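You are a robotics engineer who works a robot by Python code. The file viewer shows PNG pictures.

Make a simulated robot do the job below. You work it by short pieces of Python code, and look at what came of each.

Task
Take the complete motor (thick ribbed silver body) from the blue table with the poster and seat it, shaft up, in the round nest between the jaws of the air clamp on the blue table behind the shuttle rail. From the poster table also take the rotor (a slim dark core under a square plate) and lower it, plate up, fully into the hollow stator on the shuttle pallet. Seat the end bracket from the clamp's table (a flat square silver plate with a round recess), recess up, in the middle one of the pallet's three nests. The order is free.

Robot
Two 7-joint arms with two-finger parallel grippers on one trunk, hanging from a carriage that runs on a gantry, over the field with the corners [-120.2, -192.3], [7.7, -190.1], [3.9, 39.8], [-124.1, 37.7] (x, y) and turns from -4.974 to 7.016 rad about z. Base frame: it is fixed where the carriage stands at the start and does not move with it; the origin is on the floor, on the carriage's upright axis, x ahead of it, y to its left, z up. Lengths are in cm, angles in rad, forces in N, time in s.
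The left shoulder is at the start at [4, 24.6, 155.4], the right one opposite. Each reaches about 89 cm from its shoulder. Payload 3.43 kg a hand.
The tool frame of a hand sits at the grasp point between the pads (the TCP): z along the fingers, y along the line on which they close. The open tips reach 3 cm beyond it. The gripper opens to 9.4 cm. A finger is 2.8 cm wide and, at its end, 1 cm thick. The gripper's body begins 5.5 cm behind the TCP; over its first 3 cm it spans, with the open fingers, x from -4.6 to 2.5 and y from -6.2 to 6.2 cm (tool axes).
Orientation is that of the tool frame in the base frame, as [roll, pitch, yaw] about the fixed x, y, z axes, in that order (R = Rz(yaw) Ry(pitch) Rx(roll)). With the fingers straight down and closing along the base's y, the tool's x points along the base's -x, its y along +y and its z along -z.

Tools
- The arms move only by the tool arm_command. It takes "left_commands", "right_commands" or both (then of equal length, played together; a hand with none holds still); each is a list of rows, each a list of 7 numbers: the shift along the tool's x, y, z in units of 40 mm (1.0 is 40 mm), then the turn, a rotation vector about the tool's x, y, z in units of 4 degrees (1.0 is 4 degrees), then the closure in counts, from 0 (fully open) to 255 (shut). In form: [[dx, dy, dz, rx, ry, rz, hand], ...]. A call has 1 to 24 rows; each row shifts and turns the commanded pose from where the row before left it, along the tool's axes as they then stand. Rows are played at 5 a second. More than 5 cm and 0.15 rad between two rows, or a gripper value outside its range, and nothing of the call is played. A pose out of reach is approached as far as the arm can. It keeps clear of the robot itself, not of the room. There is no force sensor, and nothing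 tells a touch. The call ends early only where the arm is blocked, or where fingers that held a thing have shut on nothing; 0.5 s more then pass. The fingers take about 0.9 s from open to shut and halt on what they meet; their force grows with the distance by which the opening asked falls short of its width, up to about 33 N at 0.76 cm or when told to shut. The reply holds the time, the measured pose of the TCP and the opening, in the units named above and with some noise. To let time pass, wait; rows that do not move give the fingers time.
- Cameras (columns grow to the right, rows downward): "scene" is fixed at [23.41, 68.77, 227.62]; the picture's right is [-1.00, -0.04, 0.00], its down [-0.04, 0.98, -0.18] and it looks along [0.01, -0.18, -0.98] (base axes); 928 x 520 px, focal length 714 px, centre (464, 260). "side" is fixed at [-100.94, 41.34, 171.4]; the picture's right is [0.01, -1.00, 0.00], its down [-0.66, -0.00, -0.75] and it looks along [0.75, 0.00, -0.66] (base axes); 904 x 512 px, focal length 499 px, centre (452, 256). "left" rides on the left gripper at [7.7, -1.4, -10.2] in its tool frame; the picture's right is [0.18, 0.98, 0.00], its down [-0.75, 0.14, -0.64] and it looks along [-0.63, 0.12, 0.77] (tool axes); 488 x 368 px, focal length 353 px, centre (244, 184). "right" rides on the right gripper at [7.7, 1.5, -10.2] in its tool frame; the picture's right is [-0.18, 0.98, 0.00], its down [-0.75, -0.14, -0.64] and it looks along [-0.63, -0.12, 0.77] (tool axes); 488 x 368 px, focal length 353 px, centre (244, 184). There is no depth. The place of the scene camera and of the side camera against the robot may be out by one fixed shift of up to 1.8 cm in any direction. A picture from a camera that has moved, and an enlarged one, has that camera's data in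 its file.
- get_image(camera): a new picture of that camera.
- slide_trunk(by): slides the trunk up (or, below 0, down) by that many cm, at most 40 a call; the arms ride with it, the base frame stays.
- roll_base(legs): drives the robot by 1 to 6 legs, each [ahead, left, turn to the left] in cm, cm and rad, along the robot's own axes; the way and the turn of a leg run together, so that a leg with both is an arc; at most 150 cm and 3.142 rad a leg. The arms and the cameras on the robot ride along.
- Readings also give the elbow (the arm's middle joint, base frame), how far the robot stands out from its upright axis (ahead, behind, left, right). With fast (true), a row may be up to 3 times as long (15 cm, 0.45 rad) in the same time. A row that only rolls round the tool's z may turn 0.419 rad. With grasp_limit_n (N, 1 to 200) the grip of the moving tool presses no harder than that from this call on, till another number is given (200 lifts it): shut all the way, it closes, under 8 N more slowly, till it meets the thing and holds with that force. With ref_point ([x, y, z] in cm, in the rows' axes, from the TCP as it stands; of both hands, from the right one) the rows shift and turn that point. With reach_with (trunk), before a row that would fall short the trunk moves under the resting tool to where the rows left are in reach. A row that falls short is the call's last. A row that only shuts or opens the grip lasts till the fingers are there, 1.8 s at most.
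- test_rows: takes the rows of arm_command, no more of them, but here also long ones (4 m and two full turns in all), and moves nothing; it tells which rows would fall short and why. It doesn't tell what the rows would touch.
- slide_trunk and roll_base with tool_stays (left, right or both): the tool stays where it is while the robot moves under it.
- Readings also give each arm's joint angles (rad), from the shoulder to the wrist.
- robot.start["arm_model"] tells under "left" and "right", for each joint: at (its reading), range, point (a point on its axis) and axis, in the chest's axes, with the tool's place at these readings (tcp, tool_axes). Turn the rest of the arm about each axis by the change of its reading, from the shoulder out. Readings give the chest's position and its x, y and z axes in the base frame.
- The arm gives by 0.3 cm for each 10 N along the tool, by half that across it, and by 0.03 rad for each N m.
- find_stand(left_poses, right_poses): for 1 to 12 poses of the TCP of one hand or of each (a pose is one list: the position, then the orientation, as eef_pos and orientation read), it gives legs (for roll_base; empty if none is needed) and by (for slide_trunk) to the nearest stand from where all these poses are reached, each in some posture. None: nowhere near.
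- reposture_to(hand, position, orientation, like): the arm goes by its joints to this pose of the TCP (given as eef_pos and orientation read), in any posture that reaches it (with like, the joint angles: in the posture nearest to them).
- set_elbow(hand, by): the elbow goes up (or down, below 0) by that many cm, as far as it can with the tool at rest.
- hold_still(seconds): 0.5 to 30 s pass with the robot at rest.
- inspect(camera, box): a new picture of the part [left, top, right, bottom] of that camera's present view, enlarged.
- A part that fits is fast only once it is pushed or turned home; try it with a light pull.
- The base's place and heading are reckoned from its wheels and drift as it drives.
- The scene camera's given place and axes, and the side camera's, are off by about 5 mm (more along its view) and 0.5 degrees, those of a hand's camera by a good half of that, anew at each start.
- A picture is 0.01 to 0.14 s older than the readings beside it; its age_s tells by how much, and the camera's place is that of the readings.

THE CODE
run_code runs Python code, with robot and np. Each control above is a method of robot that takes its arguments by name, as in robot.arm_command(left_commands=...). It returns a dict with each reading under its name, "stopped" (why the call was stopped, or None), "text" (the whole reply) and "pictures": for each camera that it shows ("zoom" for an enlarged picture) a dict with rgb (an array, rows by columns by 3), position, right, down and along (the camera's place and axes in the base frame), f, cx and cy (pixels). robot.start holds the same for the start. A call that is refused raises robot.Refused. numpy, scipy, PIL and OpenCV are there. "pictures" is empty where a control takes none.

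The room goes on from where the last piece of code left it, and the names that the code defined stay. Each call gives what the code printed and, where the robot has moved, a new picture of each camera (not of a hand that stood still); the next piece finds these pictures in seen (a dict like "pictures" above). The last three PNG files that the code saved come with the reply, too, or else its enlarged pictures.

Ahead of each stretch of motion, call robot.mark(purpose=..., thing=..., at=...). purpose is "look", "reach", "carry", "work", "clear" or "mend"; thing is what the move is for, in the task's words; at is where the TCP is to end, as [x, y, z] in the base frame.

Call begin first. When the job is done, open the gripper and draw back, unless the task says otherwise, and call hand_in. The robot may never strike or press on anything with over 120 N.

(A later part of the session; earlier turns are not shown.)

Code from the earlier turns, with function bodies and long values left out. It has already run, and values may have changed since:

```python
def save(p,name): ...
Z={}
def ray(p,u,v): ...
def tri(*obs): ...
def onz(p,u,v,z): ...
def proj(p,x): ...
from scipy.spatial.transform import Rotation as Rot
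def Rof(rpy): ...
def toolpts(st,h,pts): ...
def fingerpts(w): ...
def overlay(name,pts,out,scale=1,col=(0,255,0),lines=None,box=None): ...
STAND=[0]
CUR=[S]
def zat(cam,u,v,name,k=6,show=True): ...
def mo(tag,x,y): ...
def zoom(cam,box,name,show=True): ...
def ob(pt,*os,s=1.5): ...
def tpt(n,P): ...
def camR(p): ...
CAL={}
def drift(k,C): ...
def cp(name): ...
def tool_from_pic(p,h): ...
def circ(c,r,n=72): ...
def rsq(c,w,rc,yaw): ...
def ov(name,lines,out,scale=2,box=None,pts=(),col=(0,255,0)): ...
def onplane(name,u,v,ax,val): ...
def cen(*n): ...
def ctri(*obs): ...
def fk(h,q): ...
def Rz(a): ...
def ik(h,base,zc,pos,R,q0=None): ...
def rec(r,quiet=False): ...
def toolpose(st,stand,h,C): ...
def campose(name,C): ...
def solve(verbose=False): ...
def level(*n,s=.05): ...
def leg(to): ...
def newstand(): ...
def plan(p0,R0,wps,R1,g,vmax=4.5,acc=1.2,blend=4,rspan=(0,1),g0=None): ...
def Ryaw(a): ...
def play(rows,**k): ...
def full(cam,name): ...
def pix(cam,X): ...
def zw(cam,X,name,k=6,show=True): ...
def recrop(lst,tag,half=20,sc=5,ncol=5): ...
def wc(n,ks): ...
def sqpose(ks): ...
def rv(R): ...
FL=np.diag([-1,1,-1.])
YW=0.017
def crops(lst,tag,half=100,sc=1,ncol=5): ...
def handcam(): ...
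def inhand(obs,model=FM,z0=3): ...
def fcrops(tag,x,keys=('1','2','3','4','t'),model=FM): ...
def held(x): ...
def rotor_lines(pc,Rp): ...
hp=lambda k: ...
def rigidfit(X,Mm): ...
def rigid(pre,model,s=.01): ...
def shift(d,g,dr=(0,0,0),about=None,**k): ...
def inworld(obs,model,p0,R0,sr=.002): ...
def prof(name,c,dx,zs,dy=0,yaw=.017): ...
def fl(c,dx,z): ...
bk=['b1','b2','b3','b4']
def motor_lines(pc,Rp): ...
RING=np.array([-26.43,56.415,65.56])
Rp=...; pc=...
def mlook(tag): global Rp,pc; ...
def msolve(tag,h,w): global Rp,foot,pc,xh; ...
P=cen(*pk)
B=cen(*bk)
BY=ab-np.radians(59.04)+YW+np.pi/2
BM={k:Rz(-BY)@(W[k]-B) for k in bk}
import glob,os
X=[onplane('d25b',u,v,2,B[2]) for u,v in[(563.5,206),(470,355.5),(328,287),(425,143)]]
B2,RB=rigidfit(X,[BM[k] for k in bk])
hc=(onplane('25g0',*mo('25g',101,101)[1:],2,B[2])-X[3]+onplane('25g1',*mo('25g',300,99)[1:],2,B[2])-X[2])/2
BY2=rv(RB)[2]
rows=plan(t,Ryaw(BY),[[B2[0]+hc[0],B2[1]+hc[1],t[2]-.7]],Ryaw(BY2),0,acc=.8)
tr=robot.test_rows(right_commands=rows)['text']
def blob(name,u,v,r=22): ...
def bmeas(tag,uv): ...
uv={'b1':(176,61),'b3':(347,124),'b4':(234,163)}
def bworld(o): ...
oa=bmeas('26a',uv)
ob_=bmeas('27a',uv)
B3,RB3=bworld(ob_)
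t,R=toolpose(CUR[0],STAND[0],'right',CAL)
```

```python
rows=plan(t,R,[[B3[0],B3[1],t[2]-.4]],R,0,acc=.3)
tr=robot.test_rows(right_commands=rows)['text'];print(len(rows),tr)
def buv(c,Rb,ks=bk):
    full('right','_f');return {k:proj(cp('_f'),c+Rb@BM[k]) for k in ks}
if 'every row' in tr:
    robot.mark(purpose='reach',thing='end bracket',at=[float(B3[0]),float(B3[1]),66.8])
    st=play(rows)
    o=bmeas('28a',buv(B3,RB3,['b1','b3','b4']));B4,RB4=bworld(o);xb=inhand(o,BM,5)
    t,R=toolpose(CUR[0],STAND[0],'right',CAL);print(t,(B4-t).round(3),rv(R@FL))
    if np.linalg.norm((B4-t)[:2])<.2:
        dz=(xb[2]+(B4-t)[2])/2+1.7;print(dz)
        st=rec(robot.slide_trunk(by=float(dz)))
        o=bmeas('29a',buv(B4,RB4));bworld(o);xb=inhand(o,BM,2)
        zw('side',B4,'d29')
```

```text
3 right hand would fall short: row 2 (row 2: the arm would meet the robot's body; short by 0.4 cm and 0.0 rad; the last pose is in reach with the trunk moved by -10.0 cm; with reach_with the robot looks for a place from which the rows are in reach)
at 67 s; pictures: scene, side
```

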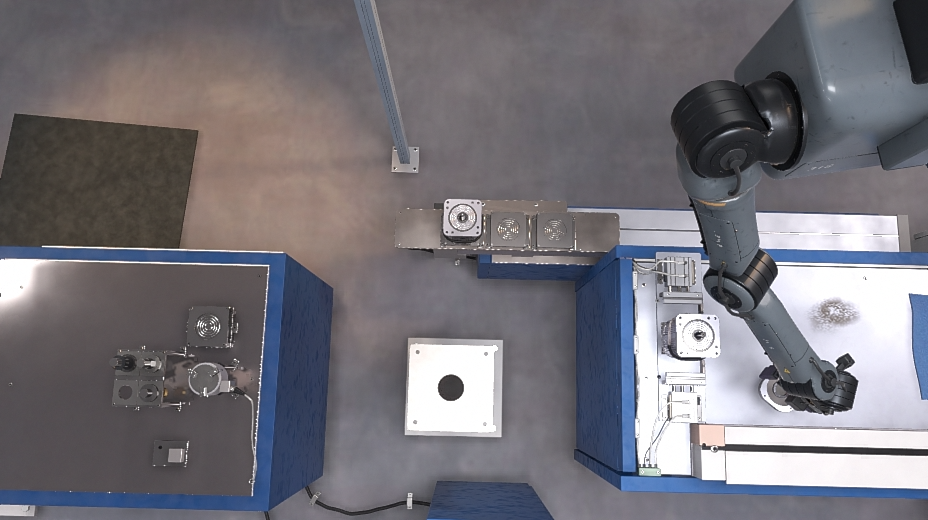

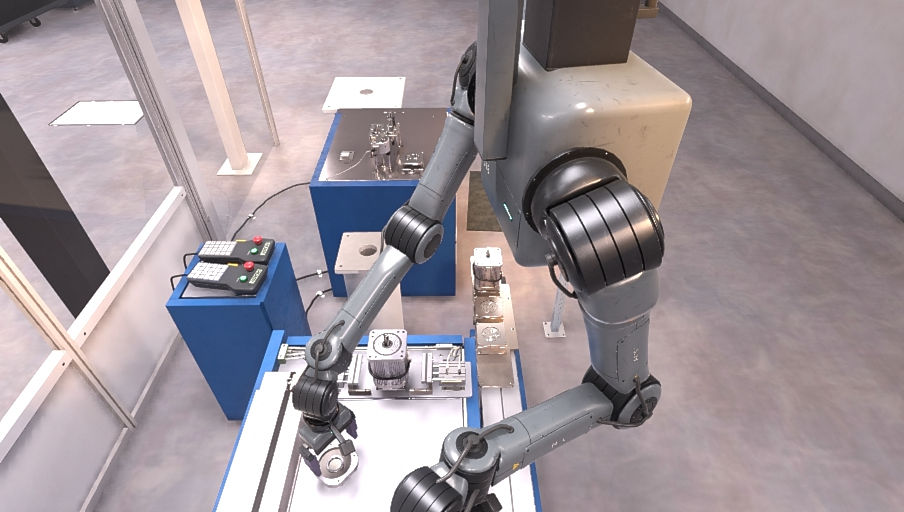

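```python
robot.mark(purpose='reach',thing='end bracket',at=[float(B3[0]),float(B3[1]),66.8])
st=rec(robot.slide_trunk(by=-8,tool_stays='right'))
o=bmeas('28a',buv(B3,RB3,['b1','b3','b4']));B4,RB4=bworld(o);xb=inhand(o,BM,5)
t,R=toolpose(CUR[0],STAND[0],'right',CAL);print(t,(B4-t).round(3),rv(R@FL))
dz=(xb[2]+(B4-t)[2])/2+1.7
rows=plan(t,R,[[B4[0],B4[1],t[2]-1.3],[B4[0],B4[1],t[2]+dz]],R,0,acc=.3,vmax=.8,blend=.5)
tr=robot.test_rows(right_commands=rows)['text'];print(dz,len(rows),tr)
```

```text
{'stopped': None, 'time_s': 69.2, 'left_eef_pos': [-76.41, 44.14, 81.75], 'right_eef_pos': [-48.41, 66.71, 70.57], 'right_orientation': [-3.14, -0.001, -2.221], 'right_width': 9.4, 'right_joint angles': [0.379, -0.166, -0.632, 1.03, -0.607, -1.401, 2.087], 'right_elbow': [-20.91, 46.73, 98.09], 'robot x, y, heading': [-34.13, 25.09, 1.762], 'chest position': [-34.13, 25.1, 127.82], 'id': 28, 'right_camtcp': array([-48.46242096,  66.62673863,  70.60431585])}
[-49.215  66.71   65.067] [-0.      0.0001  0.9265] [(np.float64(231.8), np.float64(177.8)), (np.float64(240.5), np.float64(181.0)), (np.float64(235.9), np.float64(184.5))]
in hand (upright axes) pos [-0.441  0.847 -5.439] rot [ 0.0054 -0.006   0.0076] res 0.0
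[-48.30513734  66.52071916  70.58715792] [-0.91   0.189 -5.52 ] [-0.0022  0.0008  0.921 ]
-3.7794333232096706 7 every row is in reach
at 69 s; pictures: scene, left, side, 343_zoom.png, 344_zoom.png, 345_zoom.png
```

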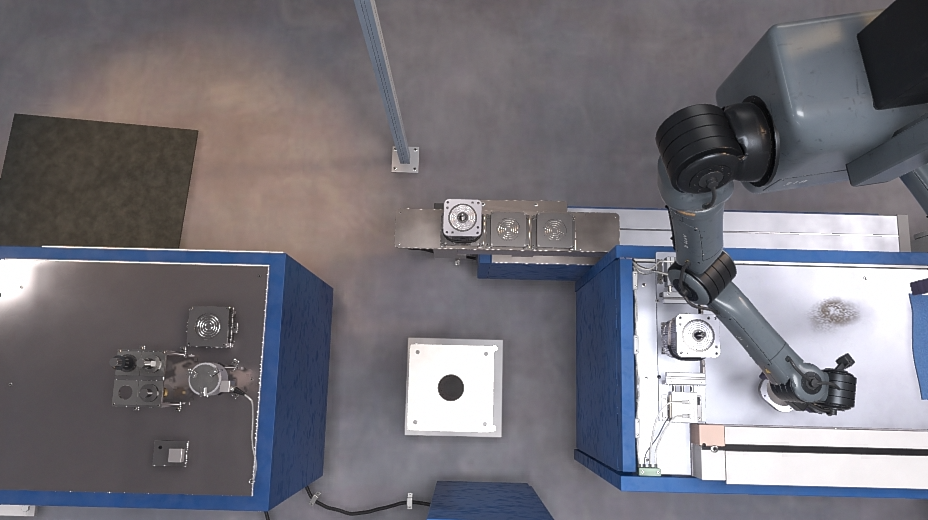

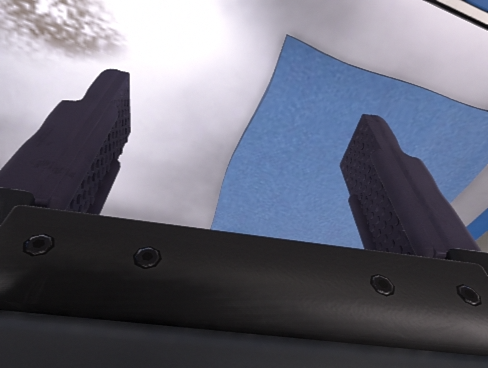

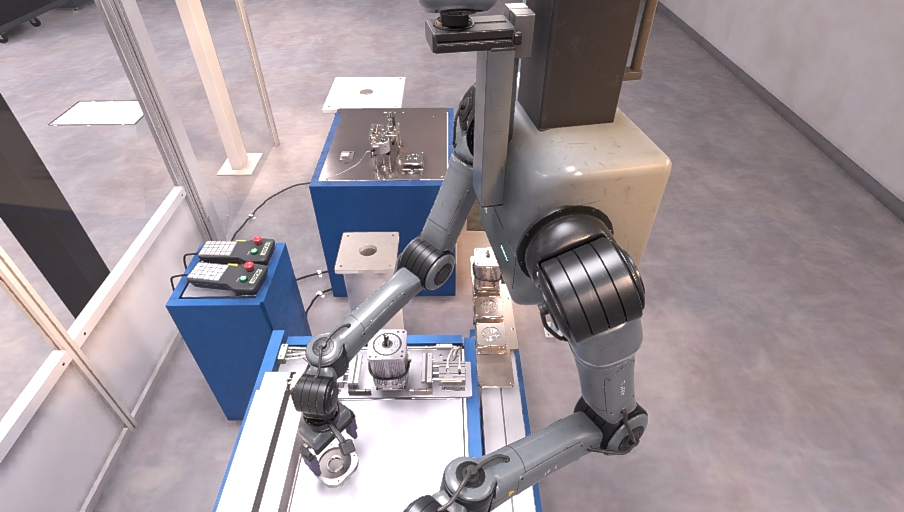

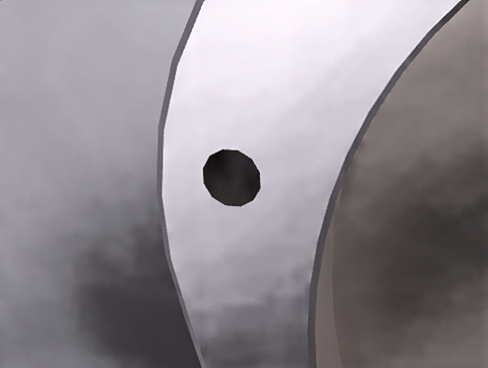

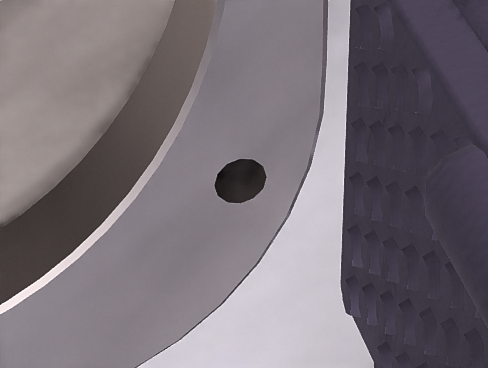

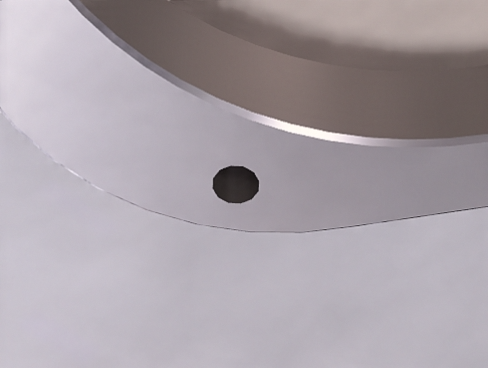

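```python
st=play(rows)
o=bmeas('29a',buv(B4,RB4));bworld(o);xb=inhand(o,BM,2)
zw('side',B4,'d29')
```

```text
{'stopped': None, 'time_s': 71.1, 'left_eef_pos': [-76.42, 44.14, 81.73], 'right_eef_pos': [-49.24, 66.93, 66.69], 'right_orientation': [-3.138, -0.001, -2.221], 'right_width': 9.4, 'right_joint angles': [0.45, -0.197, -0.716, 0.81, -0.497, -1.243, 2.04], 'right_elbow': [-22.5, 48.22, 99.03], "right joints allow a turn about the tool's z of": [0.0, -6.283], 'robot x, y, heading': [-34.13, 25.09, 1.762], 'chest position': [-34.12, 25.1, 127.85], 'id': 29, 'right_camtcp': array([-49.38382419,  67.01667603,  66.62333615])}
[-49.191  66.826  65.067] [-0.     -0.0002  0.9267] [(np.float64(255.7), np.float64(196.0)), (np.float64(256.1), np.float64(197.0)), (np.float64(254.4), np.float64(194.1)), (np.float64(254.6), np.float64(194.8))]
in hand (upright axes) pos [-0.029  0.02  -1.548] rot [ 0.0018 -0.0032  0.005 ] res 0.5
at 71 s; pictures: scene, right, side, d29.png
```

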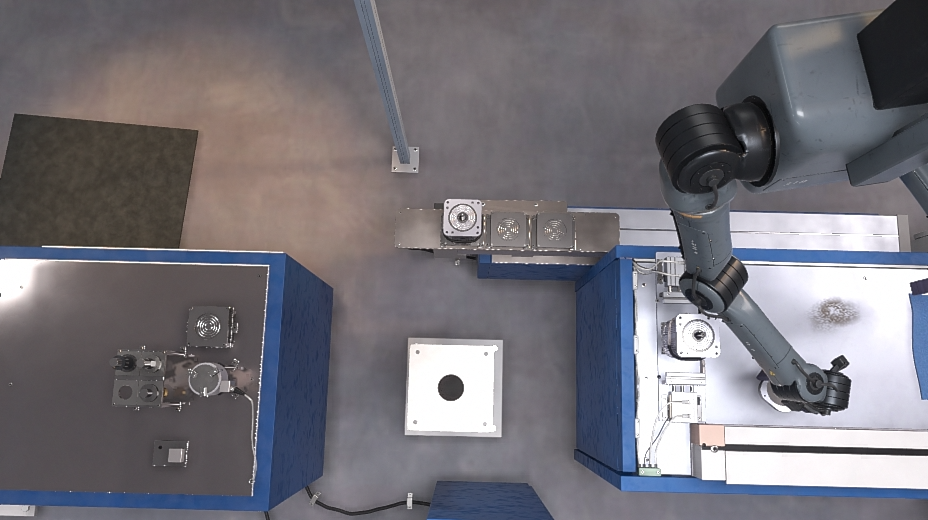

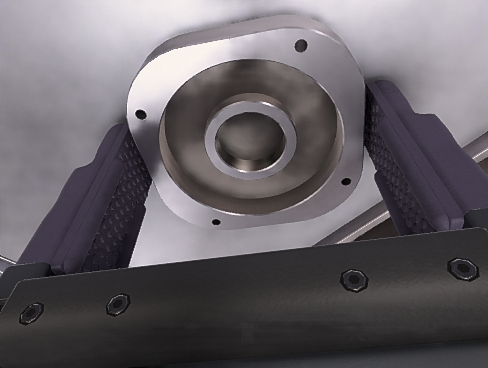

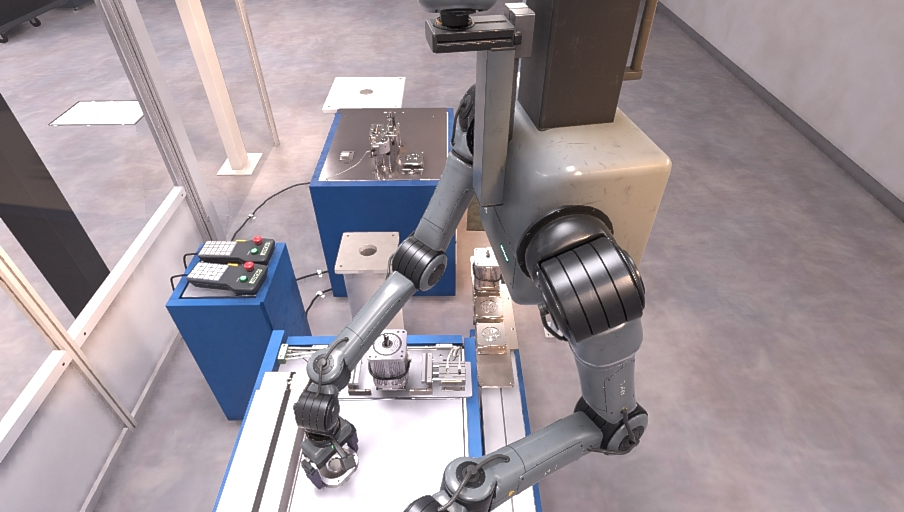

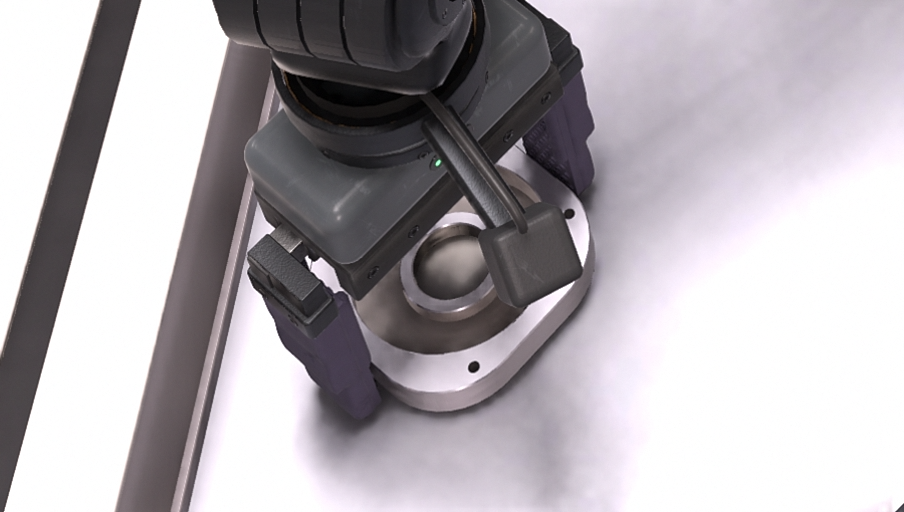

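```python
st=play([[0,0,0,0,0,0,255]])
def bh(tag):
    o,Rc=handcam();Rr_=Rot.from_rotvec(xb[3:]).as_matrix();uv={}
    for k in bk:
        q=(FL@(xb[:3]+Rr_@BM[k])-o)@Rc;uv[k]=(244+353.1*q[0]/q[2],184+353.1*q[1]/q[2])
    ob_=bmeas(tag,uv);return ob_,inhand(ob_,BM,2)
o30,xb=bh('30a')
t,R=toolpose(CUR[0],STAND[0],'right',CAL)
Rt=Rz(YW)@Rot.from_rotvec(xb[3:]).inv().as_matrix()@FL
E=np.array([P[0]-xb[0],P[1]-xb[1],55.0])
t1=t+[0,0,4]
paths={'behind':[t+[0,0,9],[-43,48,77],[-27,35,76],[0,30,66],E+[0,0,6],E],
       'front':[t+[0,0,10],[-36,72,77],[-15,71,77],[-3,52,72],E+[0,0,7],E],
       'over':[t+[0,0,14],[-38,60,88],[-15,46,88],E+[0,0,10],E]}
for k,w in paths.items():
    rows=plan(t1,R,w,Rt,255,vmax=4.8,acc=1.5,blend=7,rspan=(.1,.85))
    print(k,len(rows),sum(np.linalg.norm(r[:3])*4 for r in rows).round(0),robot.test_rows(right_commands=rows[:24])['text'])
save(Z['30ab1'],'o1.png')
```

```text
{'stopped': None, 'time_s': 72.5, 'left_eef_pos': [-76.42, 44.13, 81.72], 'right_eef_pos': [-49.25, 66.93, 66.69], 'right_orientation': [-3.138, -0.001, -2.221], 'right_width': 8.72, 'right_joint angles': [0.45, -0.197, -0.716, 0.81, -0.497, -1.243, 2.04], 'right_elbow': [-22.5, 48.22, 99.03], "right joints allow a turn about the tool's z of": [0.0, -6.283], 'robot x, y, heading': [-34.13, 25.09, 1.762], 'chest position': [-34.13, 25.1, 127.85], 'id': 30, 'right_camtcp': array([-49.38971236,  67.01448567,  66.62456999])}
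in hand (upright axes) pos [-0.03  -0.009 -1.548] rot [ 0.0029 -0.0022  0.0049] res 0.4
behind 22 91.0 every row is in reach
front 23 96.0 every row is in reach
over 23 98.0 right hand would fall short: row 4, 5, 6, 7, 8, 9, 10, 11, 23 (row 4: the arm would meet the robot's body; short by 3.5 cm and 0.035 rad; another posture of the arm reaches the last pose; with reach_with the robot looks for a place from which the rows are in reach)
at 73 s; pictures: scene, right, side, o1.png
```

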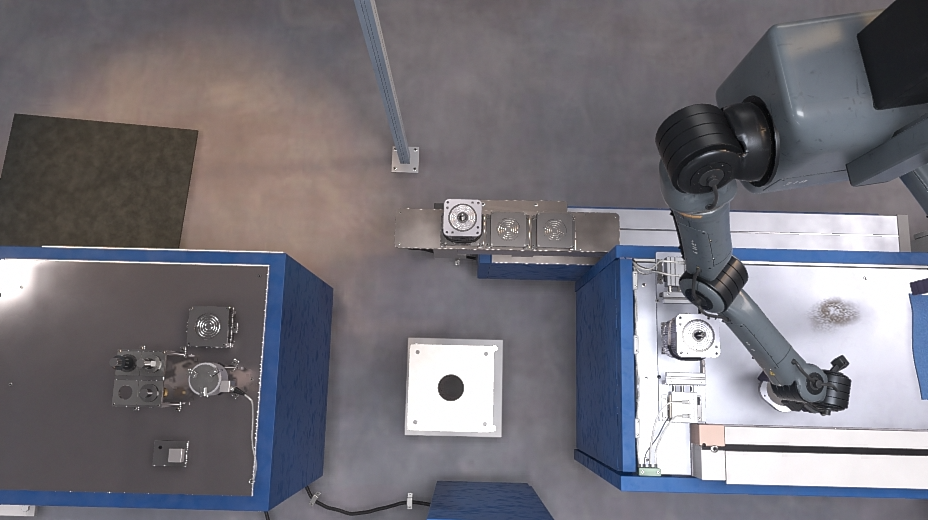

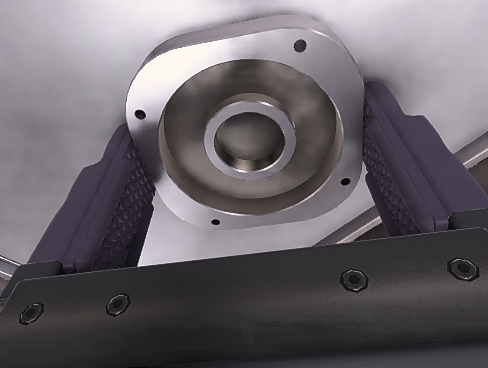

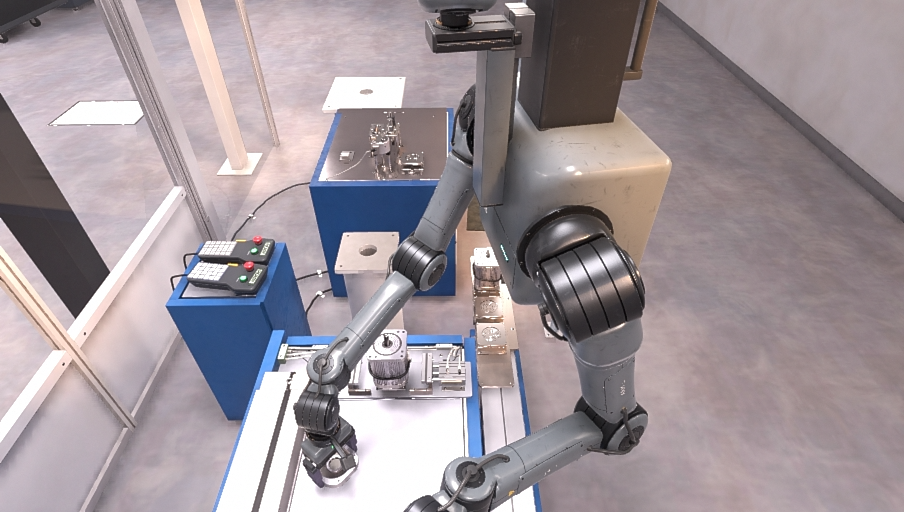

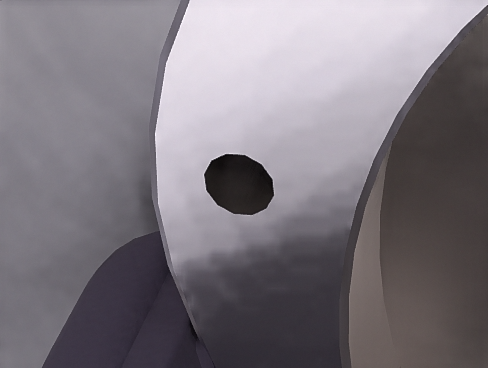

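```python
w=[t+[0,0,9],[-43,48,77],[-27,36,76.5],[-8,31,73],E+[0,0,7],E]
rows=plan(t,R,w,Rt,255,vmax=4.85,acc=1.3,blend=7,rspan=(.1,.85))
def trace(rows,t,R):
    out=[]
    for r in rows:
        t=t+R@np.array(r[:3])*4;R=R@Rot.from_rotvec(np.radians(np.array(r[3:6])*4)).as_matrix();out.append(t)
    return np.array(out)
T=trace(rows,t,R);print(T.round(1).tolist(),np.linalg.norm(T[:,:2]-RING[:2],axis=1).min())
tr=robot.test_rows(right_commands=rows[:24])['text'];print(len(rows),tr)
def blook(tag):
    global xb,pc,Rp,oh
    oh,xb=bh(tag+'a');pc,Rp=held(xb);print(pc,rv(Rp))
    zw('side',P+[0,0,3],'d'+tag,show=False);zw('scene',P+[0,0,3],'s'+tag,show=False)
    L=[pc+rsq([0,0,0],8.7,2.7,0)@Rp.T]
    ov('d'+tag,L,'o1.png',3,[320,130,590,400]);ov('s'+tag,L,'o2.png',3,[320,120,610,430])
    recrop(wc('s'+tag,[pc+Rp@BM[k] for k in bk])+wc('d'+tag,[pc+Rp@BM[k] for k in bk]),tag+'w',ncol=4)
if 'every row' in tr and len(rows)<=24:
    robot.mark(purpose='carry',thing='end bracket',at=[12.2,29.3,52.5])
    st=play(rows);blook('31')
```

```text
[[-49.2, 66.8, 67.9], [-49.2, 66.8, 70.4], [-48.9, 65.9, 74.0], [-47.6, 61.9, 75.9], [-46.1, 57.4, 76.3], [-44.6, 53.0, 76.6], [-42.3, 48.8, 76.8], [-39.2, 45.3, 76.9], [-35.5, 42.4, 76.8], [-31.7, 39.6, 76.6], [-27.7, 37.1, 76.3], [-23.4, 35.2, 75.8], [-19.0, 33.9, 75.0], [-14.5, 32.7, 74.2], [-10.0, 31.7, 73.1], [-5.7, 30.9, 71.5], [-1.4, 30.4, 69.4], [2.7, 30.1, 67.2], [6.8, 29.7, 64.9], [10.6, 29.4, 62.1], [12.2, 29.3, 58.8], [12.2, 29.3, 56.3], [12.2, 29.3, 55.0]] 16.714996516876145
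23 right hand would fall short: row 4, 5, 6, 7, 8, 9, 10, 11, 12, 13, 14 (row 4: the arm would meet the robot's body; short by 0.7 cm and 0.0 rad; another posture of the arm reaches the last pose; with reach_with the robot looks for a place from which the rows are in reach)
at 73 s; pictures: scene, side
```

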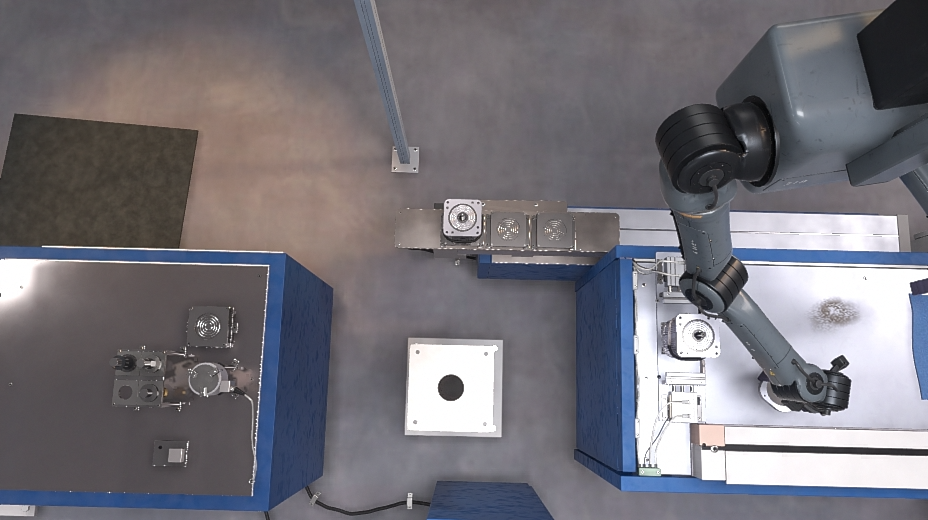

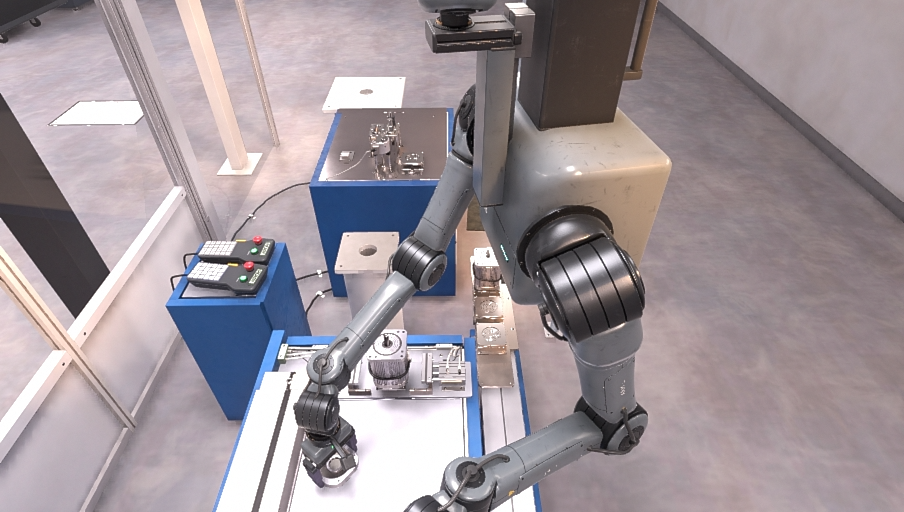

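```python
paths={'b1':[t+[0,0,4],[-43,56,73],[-39,44,76],[-27,37,76],[-8,31,72],E+[0,0,7],E],
       'b2':[t+[0,0,4],[-43,62,73],[-42,46,76],[-27,38,76],[-8,33,72],E+[0,0,7],E],
       'f1':[t+[0,0,5],[-40,69,76.5],[-25,73,77],[-8,62,75],E+[0,0,7],E],
       'f2':[t+[0,0,8],[-38,70,77],[-16,72,77],[-3,52,72],E+[0,0,7],E]}
RW={}
for k,w in paths.items():
    rows=RW[k]=plan(t,R,w,Rt,255,vmax=4.85,acc=1.3,blend=7,rspan=(.1,.85));T=trace(rows,t,R)
    print(k,len(rows),sum(np.linalg.norm(r[:3])*4 for r in rows).round(0),np.linalg.norm(T[:,:2]-RING[:2],axis=1).min().round(1),robot.test_rows(right_commands=rows[:24])['text']);print(T.round(1).tolist())
print('tube tops',ctri(('s_clamp',340,449),('d_clamp',190,57)),ctri(('0_scene',692,272),('d_clamp',668,118)))
```

```text
b1 22 90.0 15.9 every row is in reach
[[-49.2, 66.8, 67.9], [-48.7, 66.0, 70.1], [-47.0, 62.9, 71.4], [-44.7, 58.9, 72.4], [-42.8, 54.7, 73.4], [-41.1, 50.4, 74.4], [-39.2, 46.2, 75.3], [-36.1, 42.7, 75.9], [-32.2, 40.0, 76.0], [-28.0, 37.9, 75.8], [-23.7, 36.1, 75.2], [-19.3, 34.6, 74.4], [-14.9, 33.2, 73.4], [-10.5, 31.9, 72.3], [-6.1, 31.0, 70.8], [-1.8, 30.5, 68.9], [2.4, 30.1, 66.9], [6.6, 29.8, 64.8], [10.5, 29.4, 62.1], [12.2, 29.3, 58.8], [12.2, 29.3, 56.3], [12.2, 29.3, 55.0]]
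b2 22 91.0 16.2 every row is in reach
[[-49.2, 66.8, 67.9], [-48.6, 66.3, 70.3], [-45.9, 64.2, 71.9], [-43.5, 60.4, 73.2], [-42.6, 55.8, 74.2], [-42.2, 51.1, 75.0], [-40.5, 46.7, 75.7], [-37.1, 43.4, 76.0], [-32.9, 41.1, 76.0], [-28.6, 39.1, 75.8], [-24.1, 37.4, 75.3], [-19.6, 36.1, 74.4], [-15.1, 34.9, 73.5], [-10.6, 33.7, 72.4], [-6.2, 32.7, 70.9], [-1.9, 31.9, 69.0], [2.3, 31.1, 66.9], [6.6, 30.3, 64.8], [10.4, 29.6, 62.1], [12.2, 29.3, 58.8], [12.2, 29.3, 56.3], [12.2, 29.3, 55.0]]
f1 23 96.0 14.7 right hand would fall short: row 13, 15, 16, 17, 18, 19, 20, 21, 22, 23 (row 13: the arm would meet the robot's body; short by 3.5 cm and 0.052 rad; another posture of the arm reaches the last pose; with reach_with the robot looks for a place from which the rows are in reach)
[[-49.2, 66.8, 67.9], [-48.9, 66.9, 70.4], [-46.3, 67.5, 73.1], [-42.1, 68.5, 75.2], [-37.7, 69.6, 76.3], [-33.1, 70.8, 76.7], [-28.5, 71.7, 76.8], [-23.8, 71.3, 76.7], [-19.4, 69.4, 76.3], [-15.5, 66.8, 75.9], [-11.6, 64.2, 75.3], [-8.1, 61.1, 74.5], [-5.3, 57.5, 73.2], [-2.9, 53.7, 71.7], [-0.5, 49.9, 70.2], [1.9, 46.0, 68.7], [4.2, 42.2, 67.1], [6.6, 38.4, 65.6], [9.0, 34.6, 64.1], [11.2, 31.0, 62.0], [12.2, 29.3, 58.8], [12.2, 29.3, 56.3], [12.2, 29.3, 55.0]]
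f2 24 98.0 14.7 right hand would fall short: row 14, 16, 17, 18, 19, 20, 21, 22, 23, 24 (row 14: the arm would meet the robot's body; short by 4.9 cm and 0.052 rad; another posture of the arm reaches the last pose; with reach_with the robot looks for a place from which the rows are in reach)
[[-49.2, 66.8, 67.9], [-49.2, 66.8, 70.4], [-48.0, 67.2, 73.8], [-44.0, 68.3, 75.7], [-39.5, 69.4, 76.5], [-35.0, 70.2, 76.9], [-30.4, 70.7, 77.0], [-25.8, 71.1, 77.0], [-21.1, 71.4, 77.0], [-16.7, 70.3, 76.6], [-13.2, 67.5, 75.9], [-10.6, 63.7, 74.9], [-8.1, 59.9, 74.0], [-5.7, 56.1, 73.0], [-3.2, 52.3, 71.8], [-0.7, 48.6, 70.5], [1.7, 45.0, 68.9], [4.1, 41.4, 67.3], [6.6, 37.8, 65.7], [9.0, 34.1, 64.1], [11.2, 30.8, 61.9], [12.2, 29.3, 58.7], [12.2, 29.3, 56.2], [12.2, 29.3, 55.0]]
tube tops (array([-23.64,  71.01,  70.05]), [0.52, 0.52]) (array([-27.87,  42.08,  69.74]), [0.24, 0.24])
at 73 s; pictures: scene, side
```

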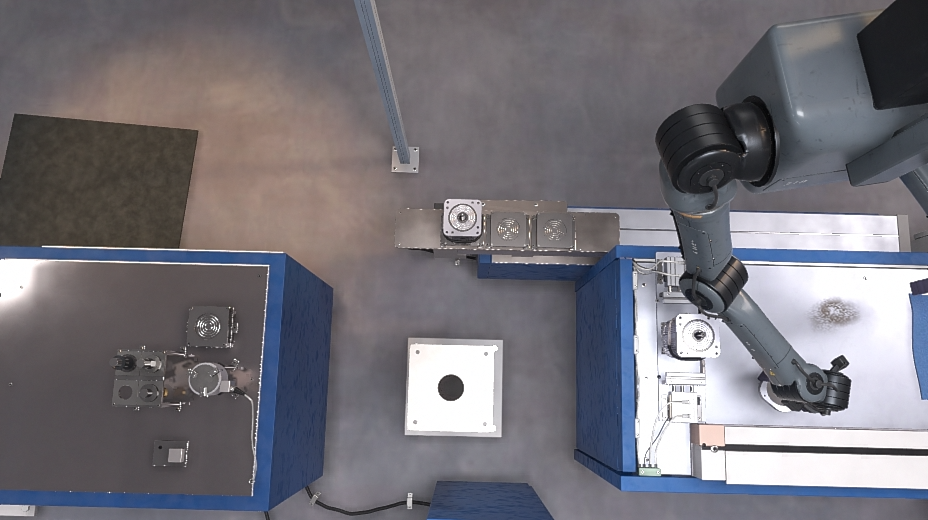

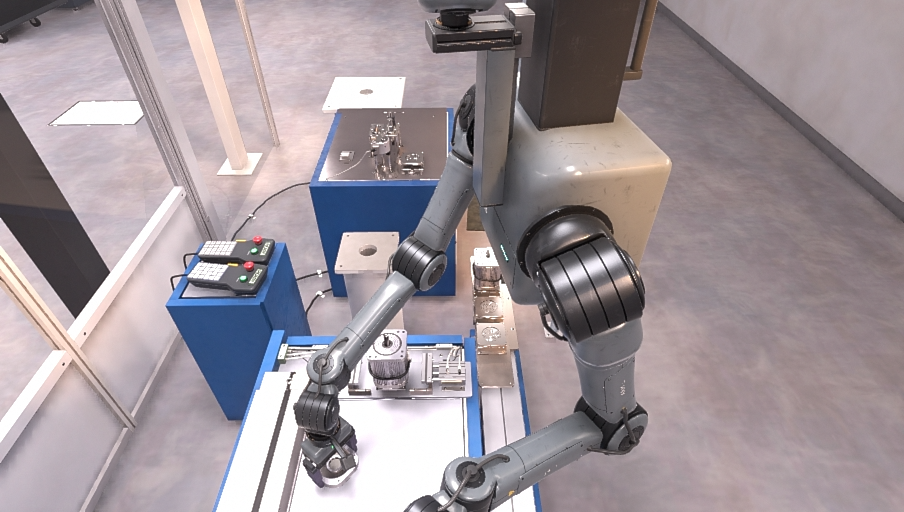

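```python
for w in ([t+[0,0,4],[-43,56,73],[-39,44,77],[-27,36,77.3],[-8,31,73],E+[0,0,7],E],[t+[0,0,4],[-43,56,73],[-39,44,76.5],[-27,37,76.8],[-8,31,73],E+[0,0,7],E]):
    rows=plan(t,R,w,Rt,255,vmax=4.5,acc=1.2,blend=7,rspan=(.1,.85))
    tr=robot.test_rows(right_commands=rows[:24])['text'];print(len(rows),tr)
    if 'every row' in tr and len(rows)<=24:
        robot.mark(purpose='carry',thing='end bracket',at=[12.2,29.3,52.5])
        st=play(rows)
        if np.linalg.norm(np.array(st['right_eef_pos'])-E)<2: blook('31')
        break
```

```text
24 every row is in reach
{'stopped': None, 'time_s': 77.8, 'left_eef_pos': [-76.43, 44.14, 81.72], 'right_eef_pos': [12.26, 29.52, 54.95], 'right_orientation': [3.141, 0.001, -3.128], 'right_width': 8.72, 'right_joint angles': [-0.726, 0.922, -0.665, 1.342, -0.059, -0.241, 2.838], 'right_elbow': [17.36, 26.35, 109.85], "right joints allow a turn about the tool's z of": [2.094, -6.283], 'robot x, y, heading': [-34.13, 25.09, 1.762], 'chest position': [-34.11, 25.22, 127.89], 'id': 31, 'right_camtcp': array([12.04234971, 29.47712201, 54.94444779])}
in hand (upright axes) pos [-0.047 -0.009 -1.562] rot [ 0.0028 -0.0023  0.005 ] res 0.3
[12.30007518 29.45028628 53.38473921] [ 0.0047 -0.0021  0.0197]
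at 78 s; pictures: scene, right, side, o1.png, o2.png, 31w.png
```

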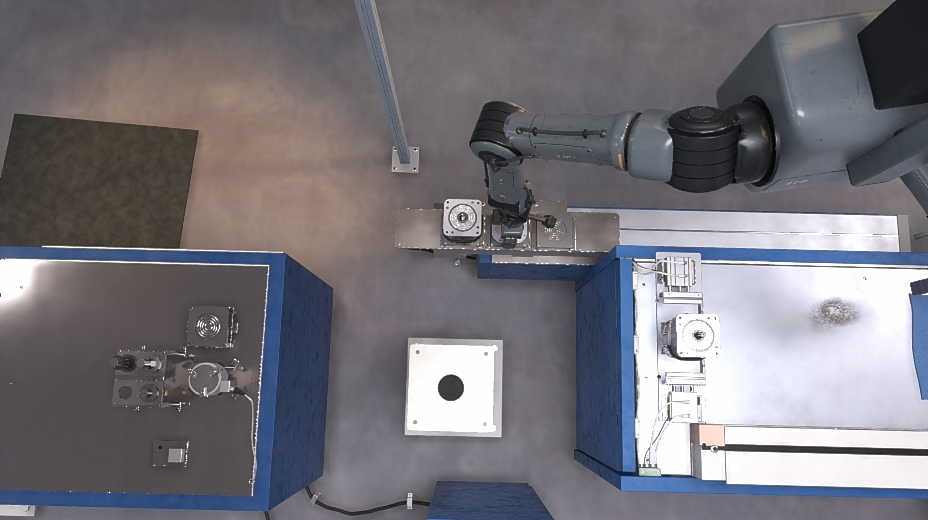

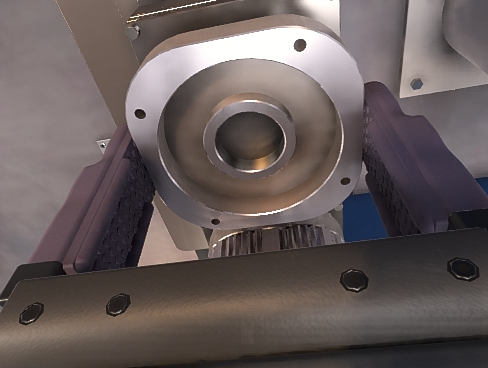

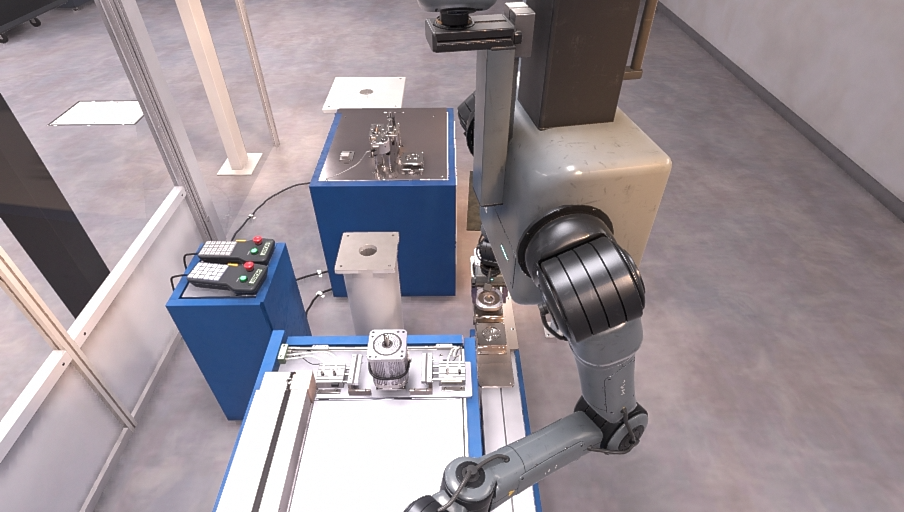

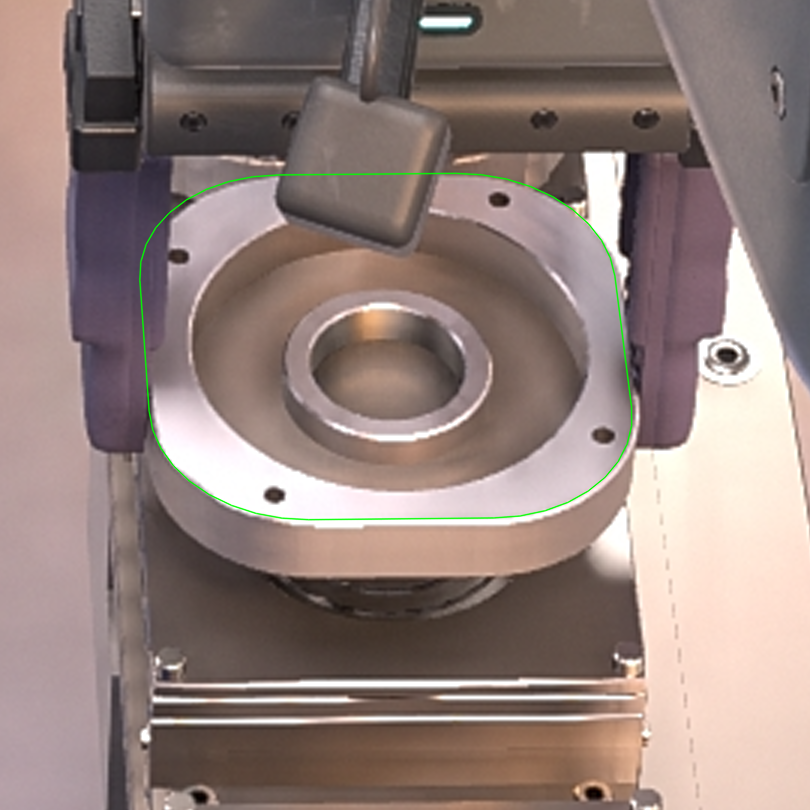

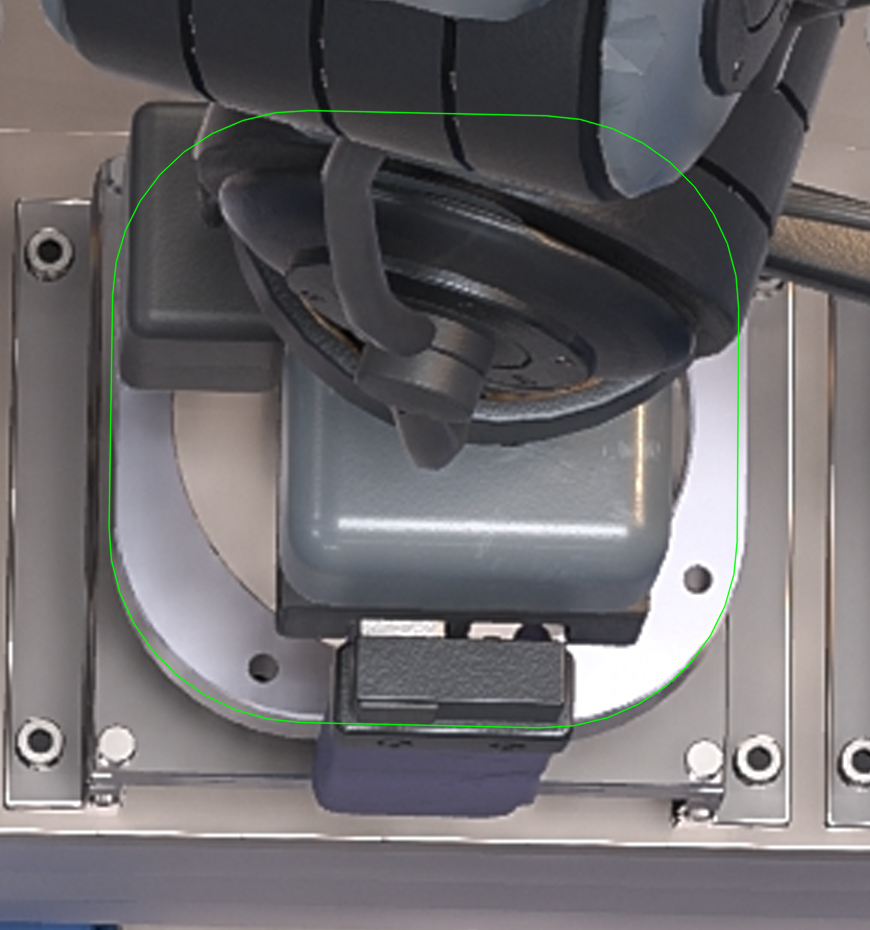

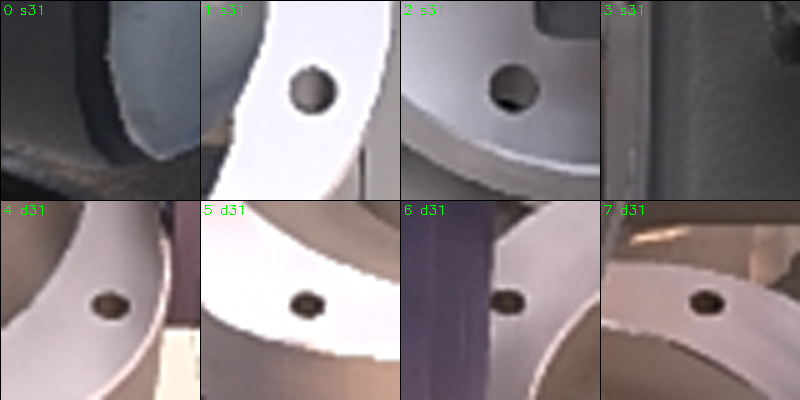

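```python
def bsolve(tag,w):
    global pc,Rp
    pc,Rp=inworld([(k,mo(tag+'w',*a)) for k,a in zip(['b2','b3','b1','b2','b3','b4'],w)],BM,*held(xb))
    print('seat - boss',(SEAT-(pc+Rp@[0,0,-2.07])).round(3))
SEAT=ctri(('s_stator',575.5,289),('d_pallet2',345+498/5,270+672/5))[0];print(SEAT,P)
bsolve('31',[(313,90),(514,89),(110,305),(307,305),(507,302),(707,303)])
L=[circ(SEAT,.8),circ(SEAT,2.45),circ(SEAT+[0,0,.4],2.98)]
ov('s_stator',L,'o1.png',5,[490,200,660,370]);ov('d_pallet2',L,'o2.png',6,[375,345,515,455])
```

```text
[12.18 29.31 48.96] [12.21089525 29.27650142 49.65853798]
world [12.191 29.37  53.453] [ 0.0047 -0.002   0.0196] res 0.3
seat - boss [-0.015 -0.069 -2.423]
at 78 s; pictures: o1.png, o2.png
```

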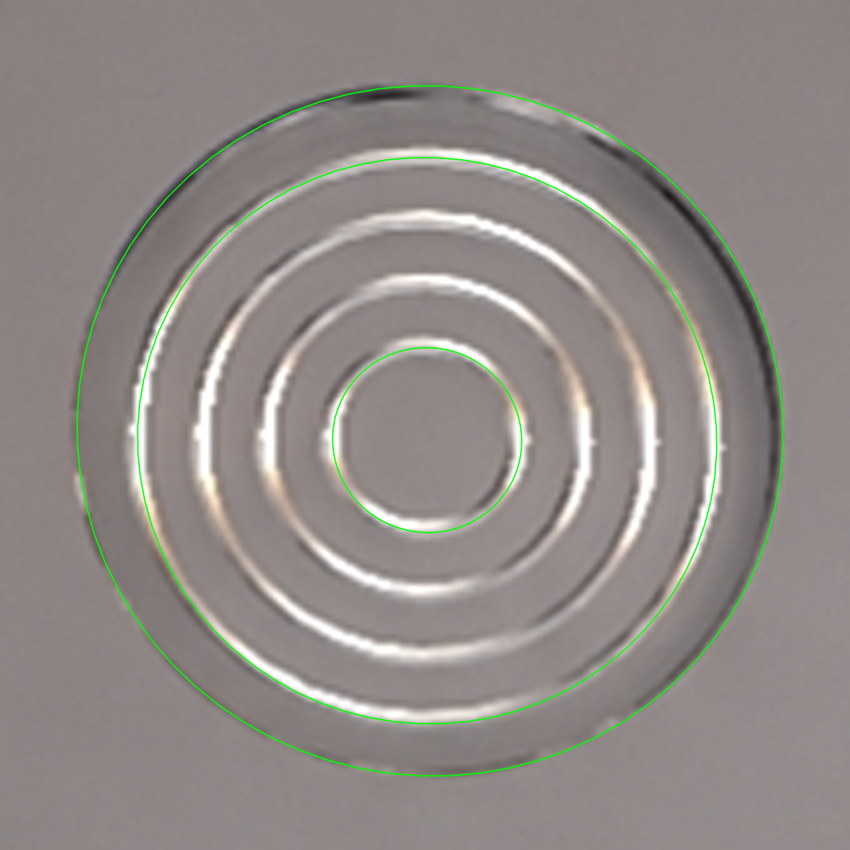

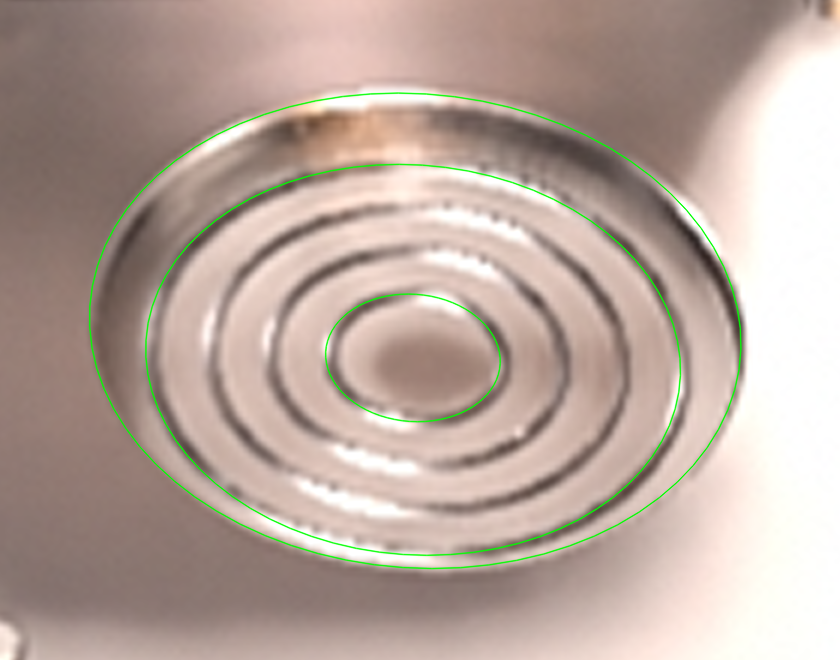

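```python
SEAT=np.array([12.195,29.275,48.95])
st=shift([0,-.09,-1.75],255,acc=.3)
blook('32')
```

```text
{'stopped': None, 'time_s': 78.8, 'left_eef_pos': [-76.46, 44.12, 81.72], 'right_eef_pos': [12.18, 29.25, 53.31], 'right_orientation': [-3.14, 0.001, -3.128], 'right_width': 8.72, 'right_joint angles': [-0.735, 0.819, -0.543, 1.255, -0.12, -0.218, 2.716], 'right_elbow': [15.18, 24.33, 108.16], "right joints allow a turn about the tool's z of": [2.269, -6.283], 'robot x, y, heading': [-34.13, 25.09, 1.762], 'chest position': [-34.13, 25.2, 127.89], 'id': 32, 'right_camtcp': array([12.09758058, 29.2077114 , 53.30716309])}
in hand (upright axes) pos [-0.047 -0.009 -1.563] rot [ 0.0034 -0.002   0.005 ] res 0.3
[12.28919181 29.17741308 51.74531333] [ 0.0034 -0.0024  0.0202]
at 79 s; pictures: scene, right, side, o1.png, o2.png, 32w.png
```

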